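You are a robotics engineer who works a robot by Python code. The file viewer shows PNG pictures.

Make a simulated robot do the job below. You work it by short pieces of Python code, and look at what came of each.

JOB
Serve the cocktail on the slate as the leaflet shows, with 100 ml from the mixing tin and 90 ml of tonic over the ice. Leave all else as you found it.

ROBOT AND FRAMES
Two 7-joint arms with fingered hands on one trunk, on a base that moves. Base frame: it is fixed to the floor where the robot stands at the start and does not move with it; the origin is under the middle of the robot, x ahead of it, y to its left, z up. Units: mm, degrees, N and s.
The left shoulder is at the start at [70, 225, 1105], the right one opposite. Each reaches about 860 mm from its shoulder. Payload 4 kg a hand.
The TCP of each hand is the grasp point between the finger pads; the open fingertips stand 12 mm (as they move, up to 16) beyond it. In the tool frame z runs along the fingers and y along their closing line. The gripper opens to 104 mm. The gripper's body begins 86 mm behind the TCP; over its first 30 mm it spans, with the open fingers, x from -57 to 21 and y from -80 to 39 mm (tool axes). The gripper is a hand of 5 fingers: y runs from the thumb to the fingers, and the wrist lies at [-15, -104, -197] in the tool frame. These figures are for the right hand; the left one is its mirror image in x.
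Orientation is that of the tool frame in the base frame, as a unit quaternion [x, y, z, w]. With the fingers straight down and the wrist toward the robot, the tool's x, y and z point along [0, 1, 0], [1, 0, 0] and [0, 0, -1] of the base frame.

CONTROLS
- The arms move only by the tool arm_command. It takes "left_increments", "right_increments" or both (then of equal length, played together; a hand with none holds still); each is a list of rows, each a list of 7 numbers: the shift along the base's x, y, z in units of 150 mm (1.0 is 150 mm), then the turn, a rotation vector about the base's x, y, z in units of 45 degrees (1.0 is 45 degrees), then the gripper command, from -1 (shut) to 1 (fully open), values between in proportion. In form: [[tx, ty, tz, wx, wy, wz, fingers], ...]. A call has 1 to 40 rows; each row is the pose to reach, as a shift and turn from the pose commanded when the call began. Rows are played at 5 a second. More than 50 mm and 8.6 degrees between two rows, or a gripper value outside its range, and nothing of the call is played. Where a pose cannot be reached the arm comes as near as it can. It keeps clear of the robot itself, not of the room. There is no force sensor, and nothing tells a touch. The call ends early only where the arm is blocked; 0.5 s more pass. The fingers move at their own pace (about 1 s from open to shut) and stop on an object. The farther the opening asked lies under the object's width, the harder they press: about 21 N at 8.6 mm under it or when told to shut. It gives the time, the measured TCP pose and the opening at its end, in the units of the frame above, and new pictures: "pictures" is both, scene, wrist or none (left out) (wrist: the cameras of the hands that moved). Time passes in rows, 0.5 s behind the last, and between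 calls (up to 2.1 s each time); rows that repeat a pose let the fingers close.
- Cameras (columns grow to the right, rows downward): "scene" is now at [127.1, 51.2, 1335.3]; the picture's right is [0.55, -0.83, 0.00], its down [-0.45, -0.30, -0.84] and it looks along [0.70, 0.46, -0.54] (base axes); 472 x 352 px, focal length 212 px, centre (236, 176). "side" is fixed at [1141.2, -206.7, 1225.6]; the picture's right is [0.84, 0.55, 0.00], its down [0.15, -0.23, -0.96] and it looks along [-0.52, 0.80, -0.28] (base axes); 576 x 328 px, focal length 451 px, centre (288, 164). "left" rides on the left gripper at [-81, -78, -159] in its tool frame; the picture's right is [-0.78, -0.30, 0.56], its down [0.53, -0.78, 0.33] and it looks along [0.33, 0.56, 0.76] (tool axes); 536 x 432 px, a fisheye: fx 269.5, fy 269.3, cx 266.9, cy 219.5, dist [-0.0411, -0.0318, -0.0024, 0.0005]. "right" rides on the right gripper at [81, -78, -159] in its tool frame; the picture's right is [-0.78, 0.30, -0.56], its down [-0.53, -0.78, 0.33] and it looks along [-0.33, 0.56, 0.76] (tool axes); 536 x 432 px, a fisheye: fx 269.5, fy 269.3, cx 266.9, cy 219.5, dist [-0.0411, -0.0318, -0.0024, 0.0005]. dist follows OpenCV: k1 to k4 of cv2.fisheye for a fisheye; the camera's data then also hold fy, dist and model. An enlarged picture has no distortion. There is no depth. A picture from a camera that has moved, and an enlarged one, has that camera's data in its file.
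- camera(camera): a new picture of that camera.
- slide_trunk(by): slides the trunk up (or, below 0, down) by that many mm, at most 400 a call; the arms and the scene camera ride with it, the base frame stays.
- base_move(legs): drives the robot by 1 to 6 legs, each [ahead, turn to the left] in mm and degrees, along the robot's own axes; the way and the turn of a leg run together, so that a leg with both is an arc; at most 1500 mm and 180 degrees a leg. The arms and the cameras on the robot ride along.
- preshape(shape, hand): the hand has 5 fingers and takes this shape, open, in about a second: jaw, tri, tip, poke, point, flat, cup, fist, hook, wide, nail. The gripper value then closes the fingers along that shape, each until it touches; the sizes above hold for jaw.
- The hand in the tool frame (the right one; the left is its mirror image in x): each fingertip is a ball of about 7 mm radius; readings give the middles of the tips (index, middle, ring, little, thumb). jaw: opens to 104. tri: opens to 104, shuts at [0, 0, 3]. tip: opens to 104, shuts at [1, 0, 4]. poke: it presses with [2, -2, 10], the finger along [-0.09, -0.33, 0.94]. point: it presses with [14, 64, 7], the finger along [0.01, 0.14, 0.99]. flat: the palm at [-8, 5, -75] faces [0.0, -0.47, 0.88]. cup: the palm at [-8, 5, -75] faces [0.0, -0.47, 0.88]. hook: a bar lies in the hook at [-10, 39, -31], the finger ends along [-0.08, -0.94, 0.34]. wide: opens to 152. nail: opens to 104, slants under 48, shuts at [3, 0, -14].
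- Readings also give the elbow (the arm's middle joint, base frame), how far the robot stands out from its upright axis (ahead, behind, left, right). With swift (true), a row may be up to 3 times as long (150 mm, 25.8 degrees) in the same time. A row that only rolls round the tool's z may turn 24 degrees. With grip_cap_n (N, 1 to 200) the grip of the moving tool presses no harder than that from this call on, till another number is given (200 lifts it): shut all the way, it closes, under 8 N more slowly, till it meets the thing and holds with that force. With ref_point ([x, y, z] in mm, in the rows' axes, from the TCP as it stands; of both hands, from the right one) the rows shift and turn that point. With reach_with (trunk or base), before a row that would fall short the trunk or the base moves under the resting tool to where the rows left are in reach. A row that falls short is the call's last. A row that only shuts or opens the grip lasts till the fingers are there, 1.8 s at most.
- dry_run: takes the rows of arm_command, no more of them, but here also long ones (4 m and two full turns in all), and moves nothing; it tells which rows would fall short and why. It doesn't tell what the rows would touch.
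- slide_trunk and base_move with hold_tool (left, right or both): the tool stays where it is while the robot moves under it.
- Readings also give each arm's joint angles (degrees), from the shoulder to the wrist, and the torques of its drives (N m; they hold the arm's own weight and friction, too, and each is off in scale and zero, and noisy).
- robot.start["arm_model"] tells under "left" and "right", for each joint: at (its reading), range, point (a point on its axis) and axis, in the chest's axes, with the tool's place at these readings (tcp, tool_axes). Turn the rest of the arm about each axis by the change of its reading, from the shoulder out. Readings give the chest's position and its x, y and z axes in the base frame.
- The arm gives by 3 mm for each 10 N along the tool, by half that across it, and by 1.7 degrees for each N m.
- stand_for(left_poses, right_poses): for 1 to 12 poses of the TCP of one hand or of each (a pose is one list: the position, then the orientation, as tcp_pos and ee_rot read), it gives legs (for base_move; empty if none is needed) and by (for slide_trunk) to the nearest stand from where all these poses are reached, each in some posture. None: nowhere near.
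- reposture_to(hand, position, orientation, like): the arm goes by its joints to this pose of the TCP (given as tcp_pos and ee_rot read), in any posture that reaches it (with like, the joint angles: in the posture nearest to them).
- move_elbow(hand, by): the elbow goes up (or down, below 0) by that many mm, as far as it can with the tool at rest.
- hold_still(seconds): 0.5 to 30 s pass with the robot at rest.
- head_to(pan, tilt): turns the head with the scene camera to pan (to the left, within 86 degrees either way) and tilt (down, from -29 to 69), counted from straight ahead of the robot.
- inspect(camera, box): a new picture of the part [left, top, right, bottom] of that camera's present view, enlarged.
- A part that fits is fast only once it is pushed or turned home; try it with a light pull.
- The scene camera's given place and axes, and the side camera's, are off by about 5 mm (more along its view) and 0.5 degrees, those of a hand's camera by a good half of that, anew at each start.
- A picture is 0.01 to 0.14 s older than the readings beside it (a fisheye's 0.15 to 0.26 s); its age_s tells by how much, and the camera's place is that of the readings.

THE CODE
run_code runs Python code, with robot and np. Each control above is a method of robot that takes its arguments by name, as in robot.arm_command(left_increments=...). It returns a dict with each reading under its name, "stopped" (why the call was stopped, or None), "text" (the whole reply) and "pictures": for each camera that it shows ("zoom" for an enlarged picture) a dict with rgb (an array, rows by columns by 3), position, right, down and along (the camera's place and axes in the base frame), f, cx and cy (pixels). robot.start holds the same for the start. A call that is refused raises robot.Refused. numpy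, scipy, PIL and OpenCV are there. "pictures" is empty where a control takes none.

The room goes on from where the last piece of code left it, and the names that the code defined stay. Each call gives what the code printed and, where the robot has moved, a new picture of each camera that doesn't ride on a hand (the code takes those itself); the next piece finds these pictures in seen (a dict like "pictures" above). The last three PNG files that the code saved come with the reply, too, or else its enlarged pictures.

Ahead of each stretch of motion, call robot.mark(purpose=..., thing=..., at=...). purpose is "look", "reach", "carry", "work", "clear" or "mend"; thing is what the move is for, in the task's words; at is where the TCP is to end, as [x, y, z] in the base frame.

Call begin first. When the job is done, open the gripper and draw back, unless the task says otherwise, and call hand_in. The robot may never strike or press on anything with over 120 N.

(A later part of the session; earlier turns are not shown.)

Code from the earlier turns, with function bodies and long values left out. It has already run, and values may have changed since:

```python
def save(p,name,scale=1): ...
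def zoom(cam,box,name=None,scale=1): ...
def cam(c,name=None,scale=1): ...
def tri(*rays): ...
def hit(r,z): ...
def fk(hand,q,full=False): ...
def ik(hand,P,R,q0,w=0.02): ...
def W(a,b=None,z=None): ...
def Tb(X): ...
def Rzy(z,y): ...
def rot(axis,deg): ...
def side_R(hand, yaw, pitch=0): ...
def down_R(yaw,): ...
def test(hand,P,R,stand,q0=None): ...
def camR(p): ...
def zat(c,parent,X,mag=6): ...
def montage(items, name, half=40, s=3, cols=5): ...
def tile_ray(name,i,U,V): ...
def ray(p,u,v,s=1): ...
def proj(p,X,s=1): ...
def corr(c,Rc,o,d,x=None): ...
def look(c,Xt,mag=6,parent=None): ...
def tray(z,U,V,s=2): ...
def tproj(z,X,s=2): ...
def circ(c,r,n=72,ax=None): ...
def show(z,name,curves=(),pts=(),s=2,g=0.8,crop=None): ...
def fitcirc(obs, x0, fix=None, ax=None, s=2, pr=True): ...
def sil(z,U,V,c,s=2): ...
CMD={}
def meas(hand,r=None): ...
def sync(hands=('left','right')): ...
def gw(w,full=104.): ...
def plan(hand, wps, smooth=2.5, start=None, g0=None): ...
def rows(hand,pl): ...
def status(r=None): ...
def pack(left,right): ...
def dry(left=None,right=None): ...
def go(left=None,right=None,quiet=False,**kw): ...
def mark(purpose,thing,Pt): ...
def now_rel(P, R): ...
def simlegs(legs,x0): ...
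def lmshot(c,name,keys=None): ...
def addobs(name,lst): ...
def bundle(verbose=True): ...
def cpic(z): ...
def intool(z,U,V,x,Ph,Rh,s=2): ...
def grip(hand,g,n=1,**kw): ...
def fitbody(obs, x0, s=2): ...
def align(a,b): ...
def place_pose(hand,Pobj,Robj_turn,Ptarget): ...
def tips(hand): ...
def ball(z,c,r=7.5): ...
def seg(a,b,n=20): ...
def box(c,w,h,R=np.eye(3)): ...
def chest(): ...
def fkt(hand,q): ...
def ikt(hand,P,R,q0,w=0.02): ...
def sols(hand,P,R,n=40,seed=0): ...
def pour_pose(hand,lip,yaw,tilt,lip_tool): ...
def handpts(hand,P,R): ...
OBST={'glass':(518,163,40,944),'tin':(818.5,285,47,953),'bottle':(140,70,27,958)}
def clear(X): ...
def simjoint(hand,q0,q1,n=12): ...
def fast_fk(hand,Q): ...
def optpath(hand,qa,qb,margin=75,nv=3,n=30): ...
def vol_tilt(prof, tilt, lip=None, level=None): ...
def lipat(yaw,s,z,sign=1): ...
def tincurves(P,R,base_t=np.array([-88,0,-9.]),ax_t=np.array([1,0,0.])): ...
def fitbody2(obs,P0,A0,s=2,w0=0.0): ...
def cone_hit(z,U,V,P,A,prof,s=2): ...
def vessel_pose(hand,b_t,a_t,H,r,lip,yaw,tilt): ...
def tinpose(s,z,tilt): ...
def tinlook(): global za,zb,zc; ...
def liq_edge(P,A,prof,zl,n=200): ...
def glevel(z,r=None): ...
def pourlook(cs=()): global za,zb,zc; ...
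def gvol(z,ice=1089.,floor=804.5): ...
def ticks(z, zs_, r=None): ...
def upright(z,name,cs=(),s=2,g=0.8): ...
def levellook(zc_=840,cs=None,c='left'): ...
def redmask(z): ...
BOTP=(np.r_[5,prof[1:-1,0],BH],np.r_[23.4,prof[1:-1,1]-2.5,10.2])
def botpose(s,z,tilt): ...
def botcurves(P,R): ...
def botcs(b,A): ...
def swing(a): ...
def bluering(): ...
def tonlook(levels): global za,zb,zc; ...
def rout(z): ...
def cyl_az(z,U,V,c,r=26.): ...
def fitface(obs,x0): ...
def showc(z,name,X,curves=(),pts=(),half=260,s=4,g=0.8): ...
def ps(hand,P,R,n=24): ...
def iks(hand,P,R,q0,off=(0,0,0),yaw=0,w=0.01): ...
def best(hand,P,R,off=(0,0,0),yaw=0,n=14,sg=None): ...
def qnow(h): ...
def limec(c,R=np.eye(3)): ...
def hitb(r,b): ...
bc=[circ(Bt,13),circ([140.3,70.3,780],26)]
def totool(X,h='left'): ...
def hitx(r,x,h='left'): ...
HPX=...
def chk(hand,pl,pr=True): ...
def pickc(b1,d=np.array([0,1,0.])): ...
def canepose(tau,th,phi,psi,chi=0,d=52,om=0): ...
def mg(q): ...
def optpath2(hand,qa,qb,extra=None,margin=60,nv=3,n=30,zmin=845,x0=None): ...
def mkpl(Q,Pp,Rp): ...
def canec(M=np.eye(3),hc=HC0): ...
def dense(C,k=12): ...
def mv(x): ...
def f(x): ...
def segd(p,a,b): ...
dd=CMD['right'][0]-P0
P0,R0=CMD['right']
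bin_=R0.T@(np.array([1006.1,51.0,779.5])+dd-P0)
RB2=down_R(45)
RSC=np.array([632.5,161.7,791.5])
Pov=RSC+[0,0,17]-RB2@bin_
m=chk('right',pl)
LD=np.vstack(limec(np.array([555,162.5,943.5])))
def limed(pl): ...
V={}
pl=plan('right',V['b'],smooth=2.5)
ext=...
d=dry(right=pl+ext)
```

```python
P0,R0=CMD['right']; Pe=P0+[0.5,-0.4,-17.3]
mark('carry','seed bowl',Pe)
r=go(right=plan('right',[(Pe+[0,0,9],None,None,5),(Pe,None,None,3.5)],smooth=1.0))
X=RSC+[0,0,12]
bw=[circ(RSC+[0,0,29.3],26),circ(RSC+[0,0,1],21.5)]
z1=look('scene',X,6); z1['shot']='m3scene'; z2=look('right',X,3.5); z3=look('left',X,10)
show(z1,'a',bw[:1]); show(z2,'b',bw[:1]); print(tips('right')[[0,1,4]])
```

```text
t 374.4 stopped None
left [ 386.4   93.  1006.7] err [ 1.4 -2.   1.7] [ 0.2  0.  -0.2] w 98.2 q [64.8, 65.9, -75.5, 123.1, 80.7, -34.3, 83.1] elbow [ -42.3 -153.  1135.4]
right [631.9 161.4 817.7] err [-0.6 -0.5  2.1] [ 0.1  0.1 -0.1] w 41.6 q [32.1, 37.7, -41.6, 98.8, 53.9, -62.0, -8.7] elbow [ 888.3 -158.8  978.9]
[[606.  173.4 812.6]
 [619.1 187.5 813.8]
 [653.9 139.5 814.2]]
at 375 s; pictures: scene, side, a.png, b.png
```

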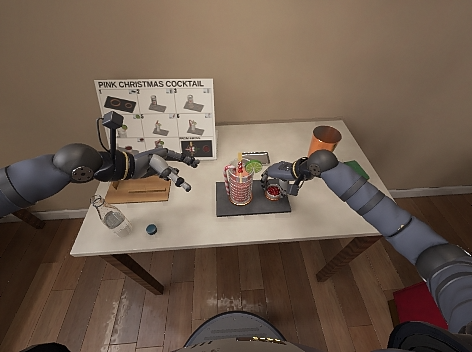

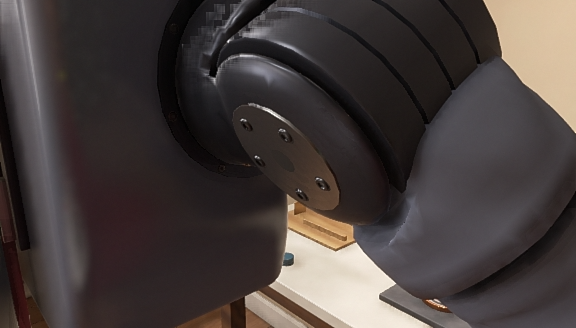

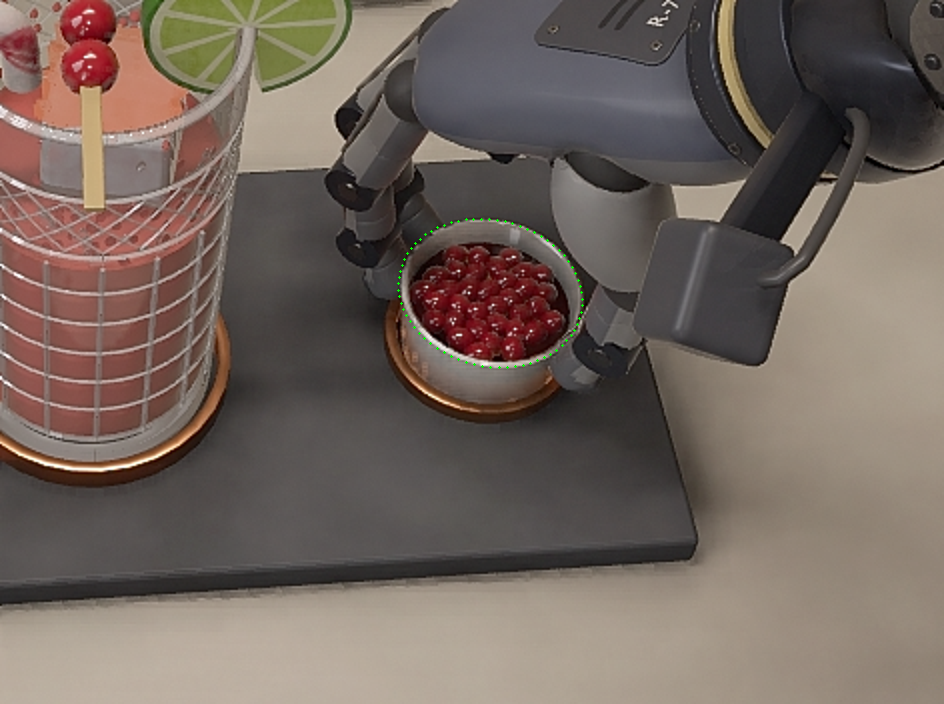

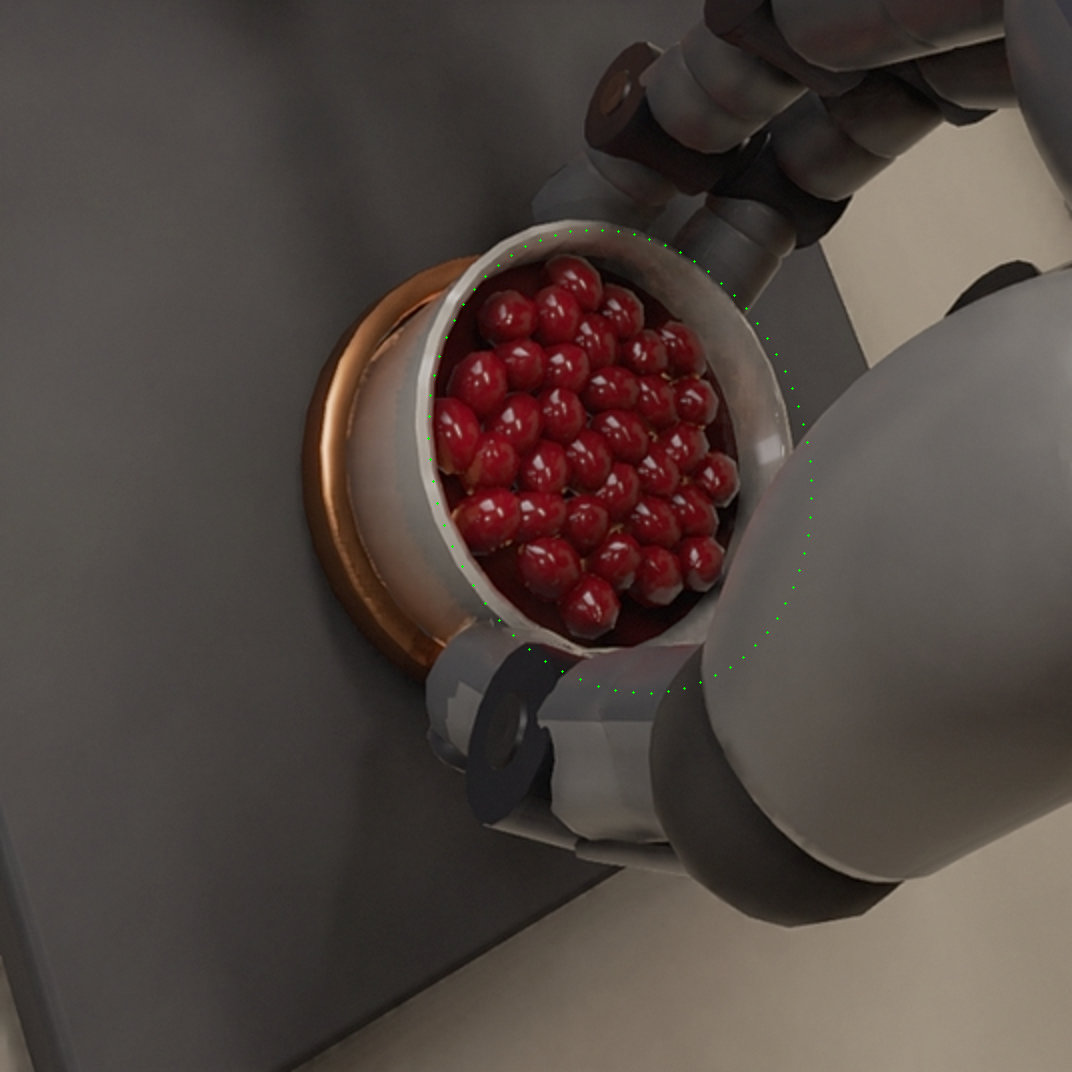

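```python
P0,R0=CMD['right']
Pend=np.array([775,35,925.])
pl=[(P0,R0,gw(65))]+plan('right',[(P0+[1,-1,24],R0,gw(67),12),(P0+[45,-35,60],R0,gw(85),26),(Pend,down_R(30),1.0,36)],smooth=1.6,g0=gw(65))
print(len(pl),limed(pl)); m=chk('right',pl); d=dry(right=pl)
if 'short' not in d['text'] and m['glass']>20 and m['tin']>30:
    mark('clear','seed bowl',Pend)
    r=go(right=pl)
    X=np.array([555,163,870.])
    z1=look('scene',X,3.3); z1['shot']='m3scene'; z2=look('right',X,2.5); z3=look('left',X,3)
    for z,n in((z1,'a'),(z2,'b'),(z3,'c')):
        if z: show(z,n)
```

```text
12 21
{'glass': 30, 'tin': 102, 'bottle': 443, 'bbody': 433, 'zmin': 806, 'leaf': 999}
every row is in reach
right fingertips at the last pose, as now bent (base frame): [[1197.0, 328.0, 922.0], [1215.0, 333.0, 922.0], [1239.0, 305.0, 991.0], [1250.0, 308.0, 996.0], [1220.0, 274.0, 923.0]]
t 380.6 stopped None
left [ 386.2   93.2 1006.5] err [ 1.2 -1.8  1.5] [ 0.2  0.  -0.3] w 98.2 q [64.8, 65.9, -75.5, 123.1, 80.8, -34.2, 83.0] elbow [ -42.3 -153.  1135.4]
right [774.1  36.3 924. ] err [-0.9  1.3 -1. ] [ 0.2  0.2 -0.1] w 101.3 q [2.7, 84.5, -16.3, 130.0, 68.2, -46.7, 14.6] elbow [1024.8 -294.4 1160.4]
at 381 s; pictures: scene, side, a.png, b.png, c.png
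```

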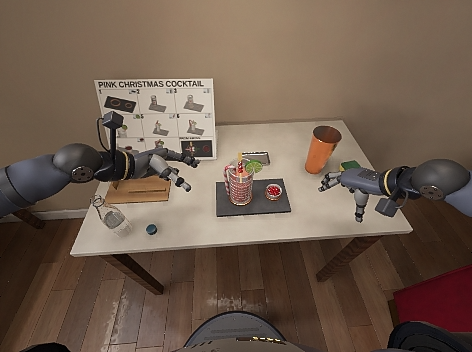

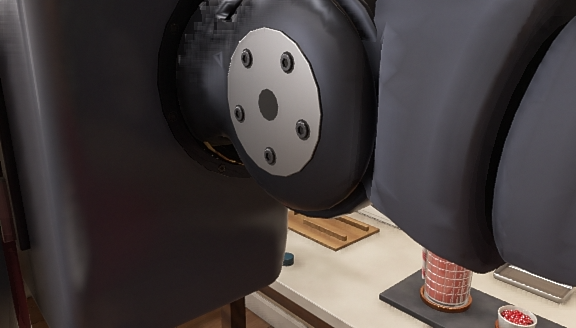

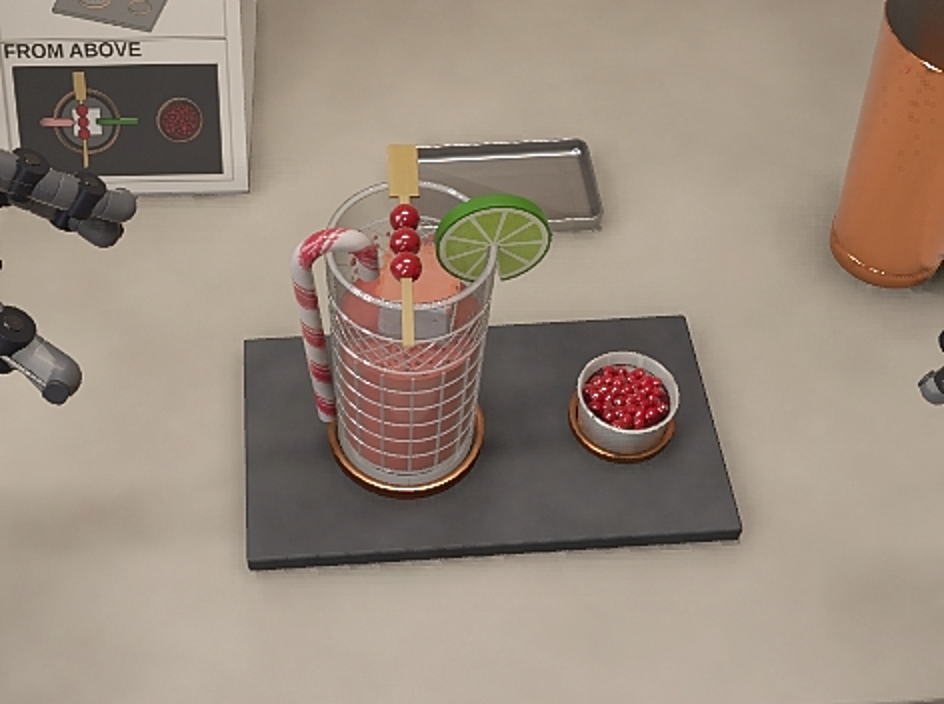

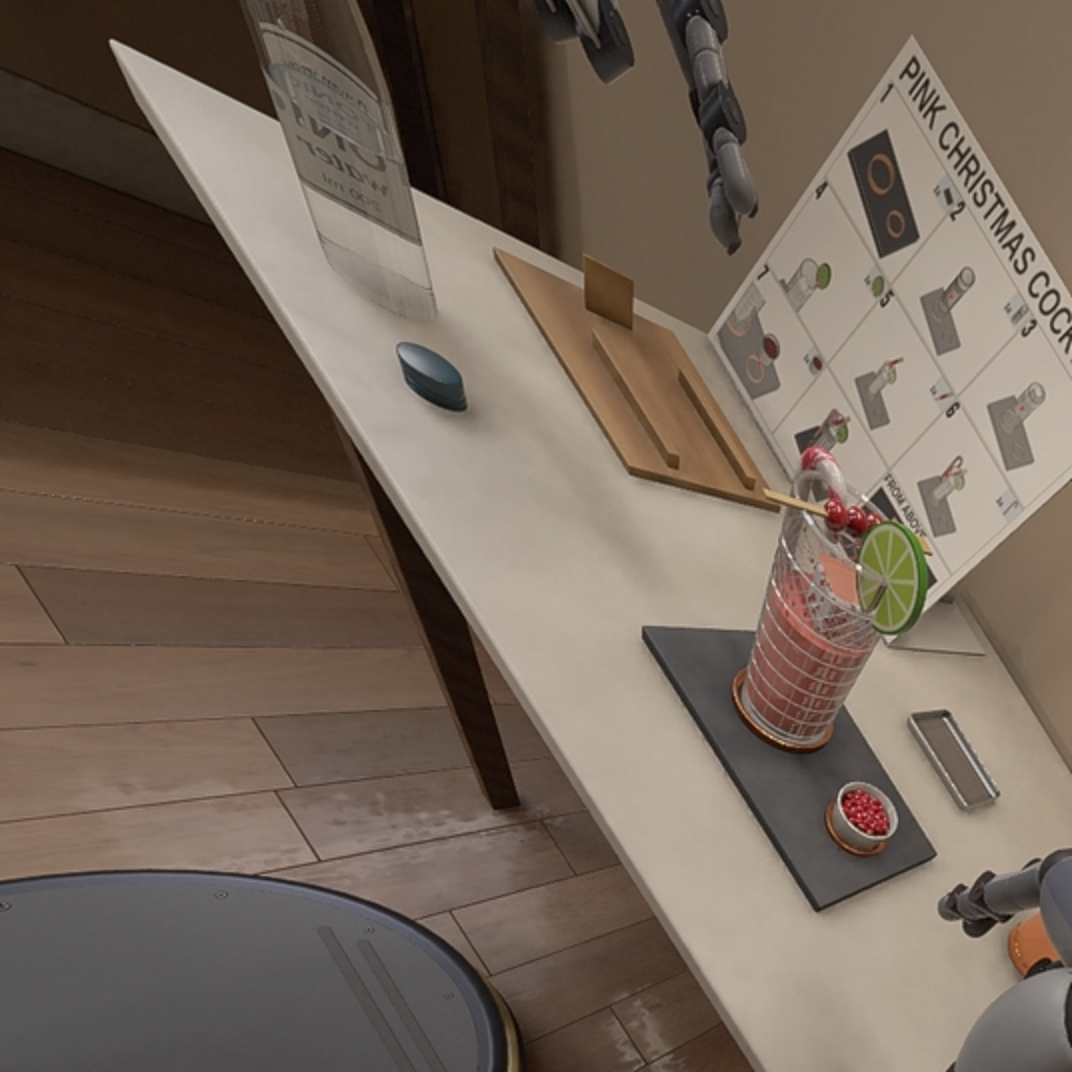

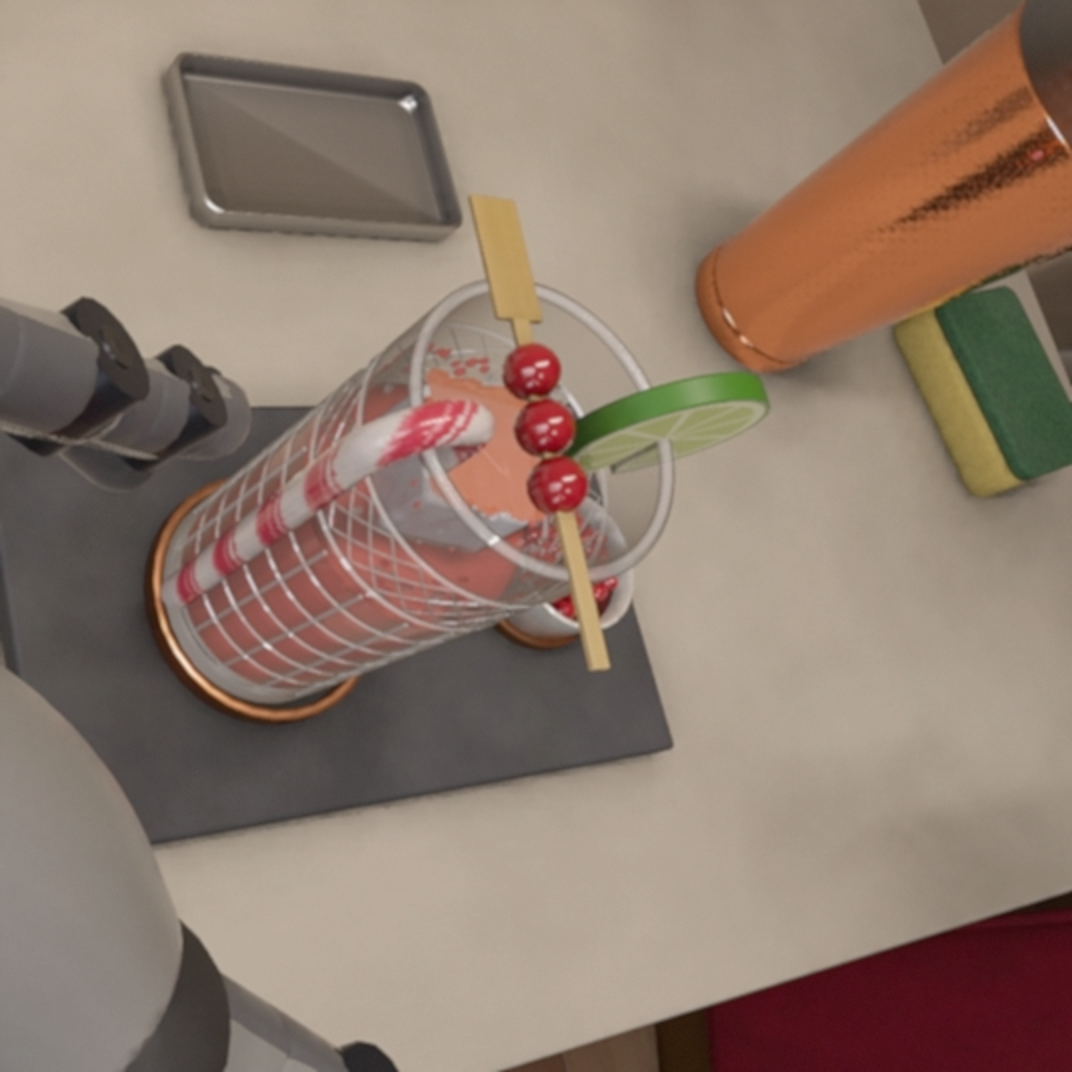

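```python
zs=look('side',RSC+[0,0,15],6); show(zs,'a',[circ(RSC+[0,0,29.3],26)])
zb=look('scene',[140,70,850],6); zb['shot']='m3scene'
show(zb,'b',[circ([140.3,70.3,779.5+70],24)]+bc)
zf=zoom('scene',[180,270,280,330]); show(zf,'c')
for h in (66,70,74): print(h,vol_tilt(BOTP,0.01,level=h))
print(BOTP)
```

```text
66 105.55196741924884
70 112.31499628999772
74 119.07575246951264
(array([  5. ,  37.8,  87.3,  97.6, 110.3, 124.2, 137.4, 150.5, 156.7, 178.3]), array([23.4, 23.5, 23.4, 22.7, 20.3, 16.8, 13. , 10.5,  9.8, 10.2]))
at 384 s; pictures: a.png, b.png, c.png
```

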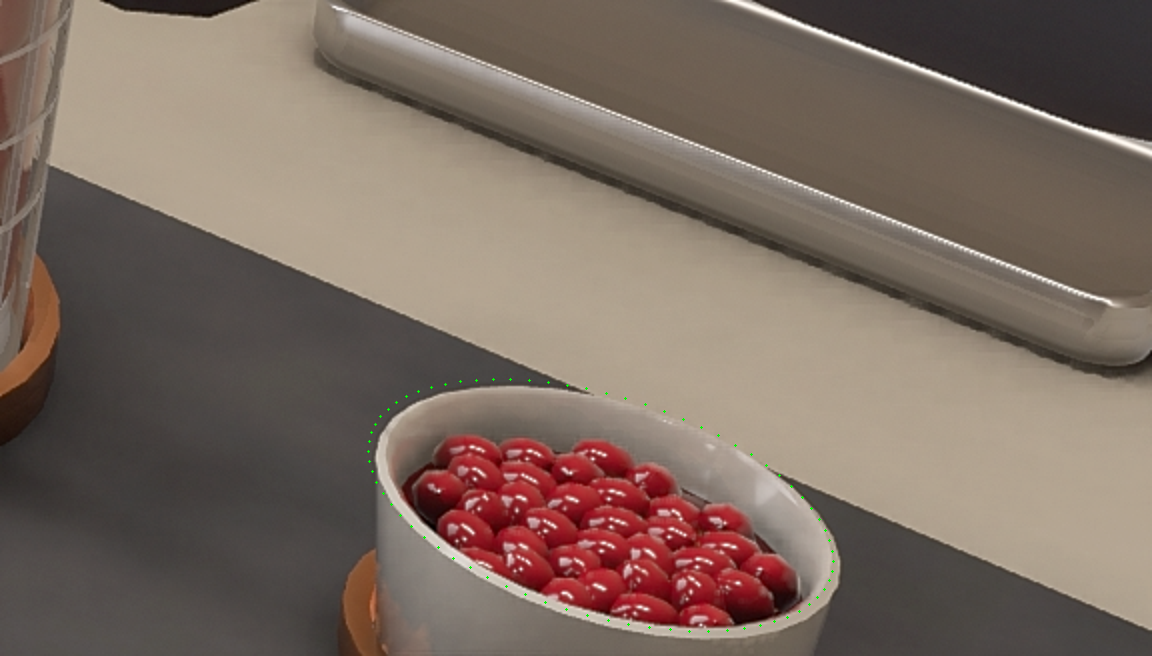

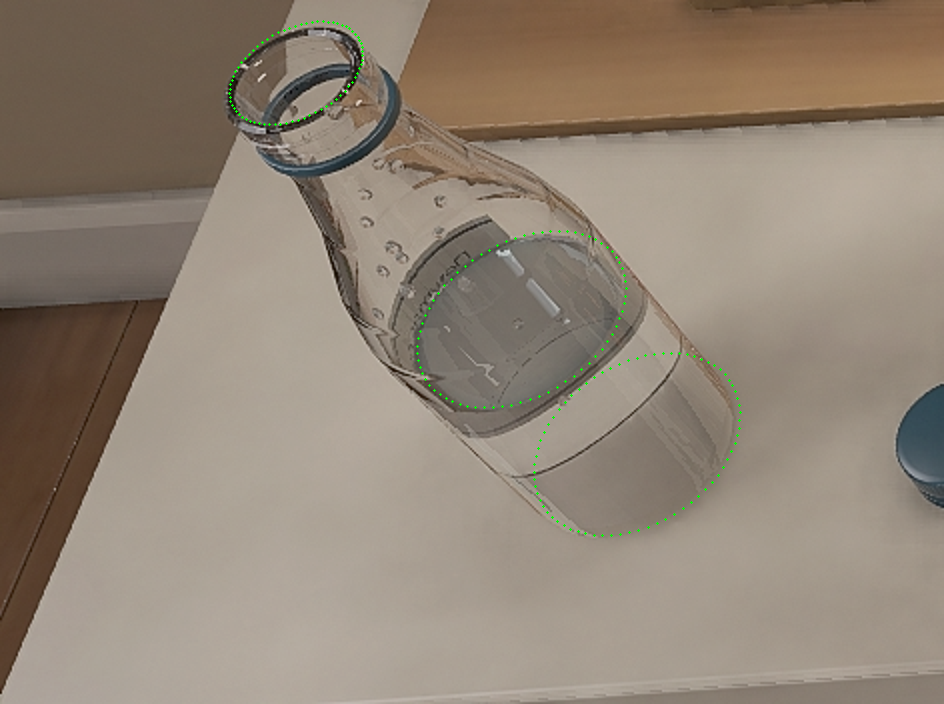

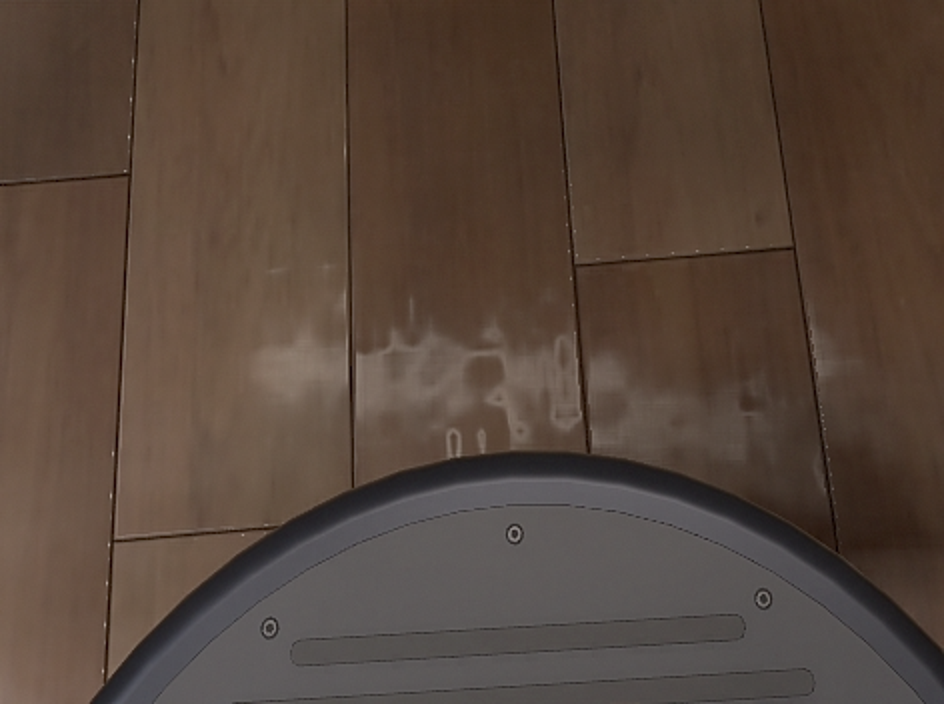

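Request:
hand_in()

```text
Handed in.
```

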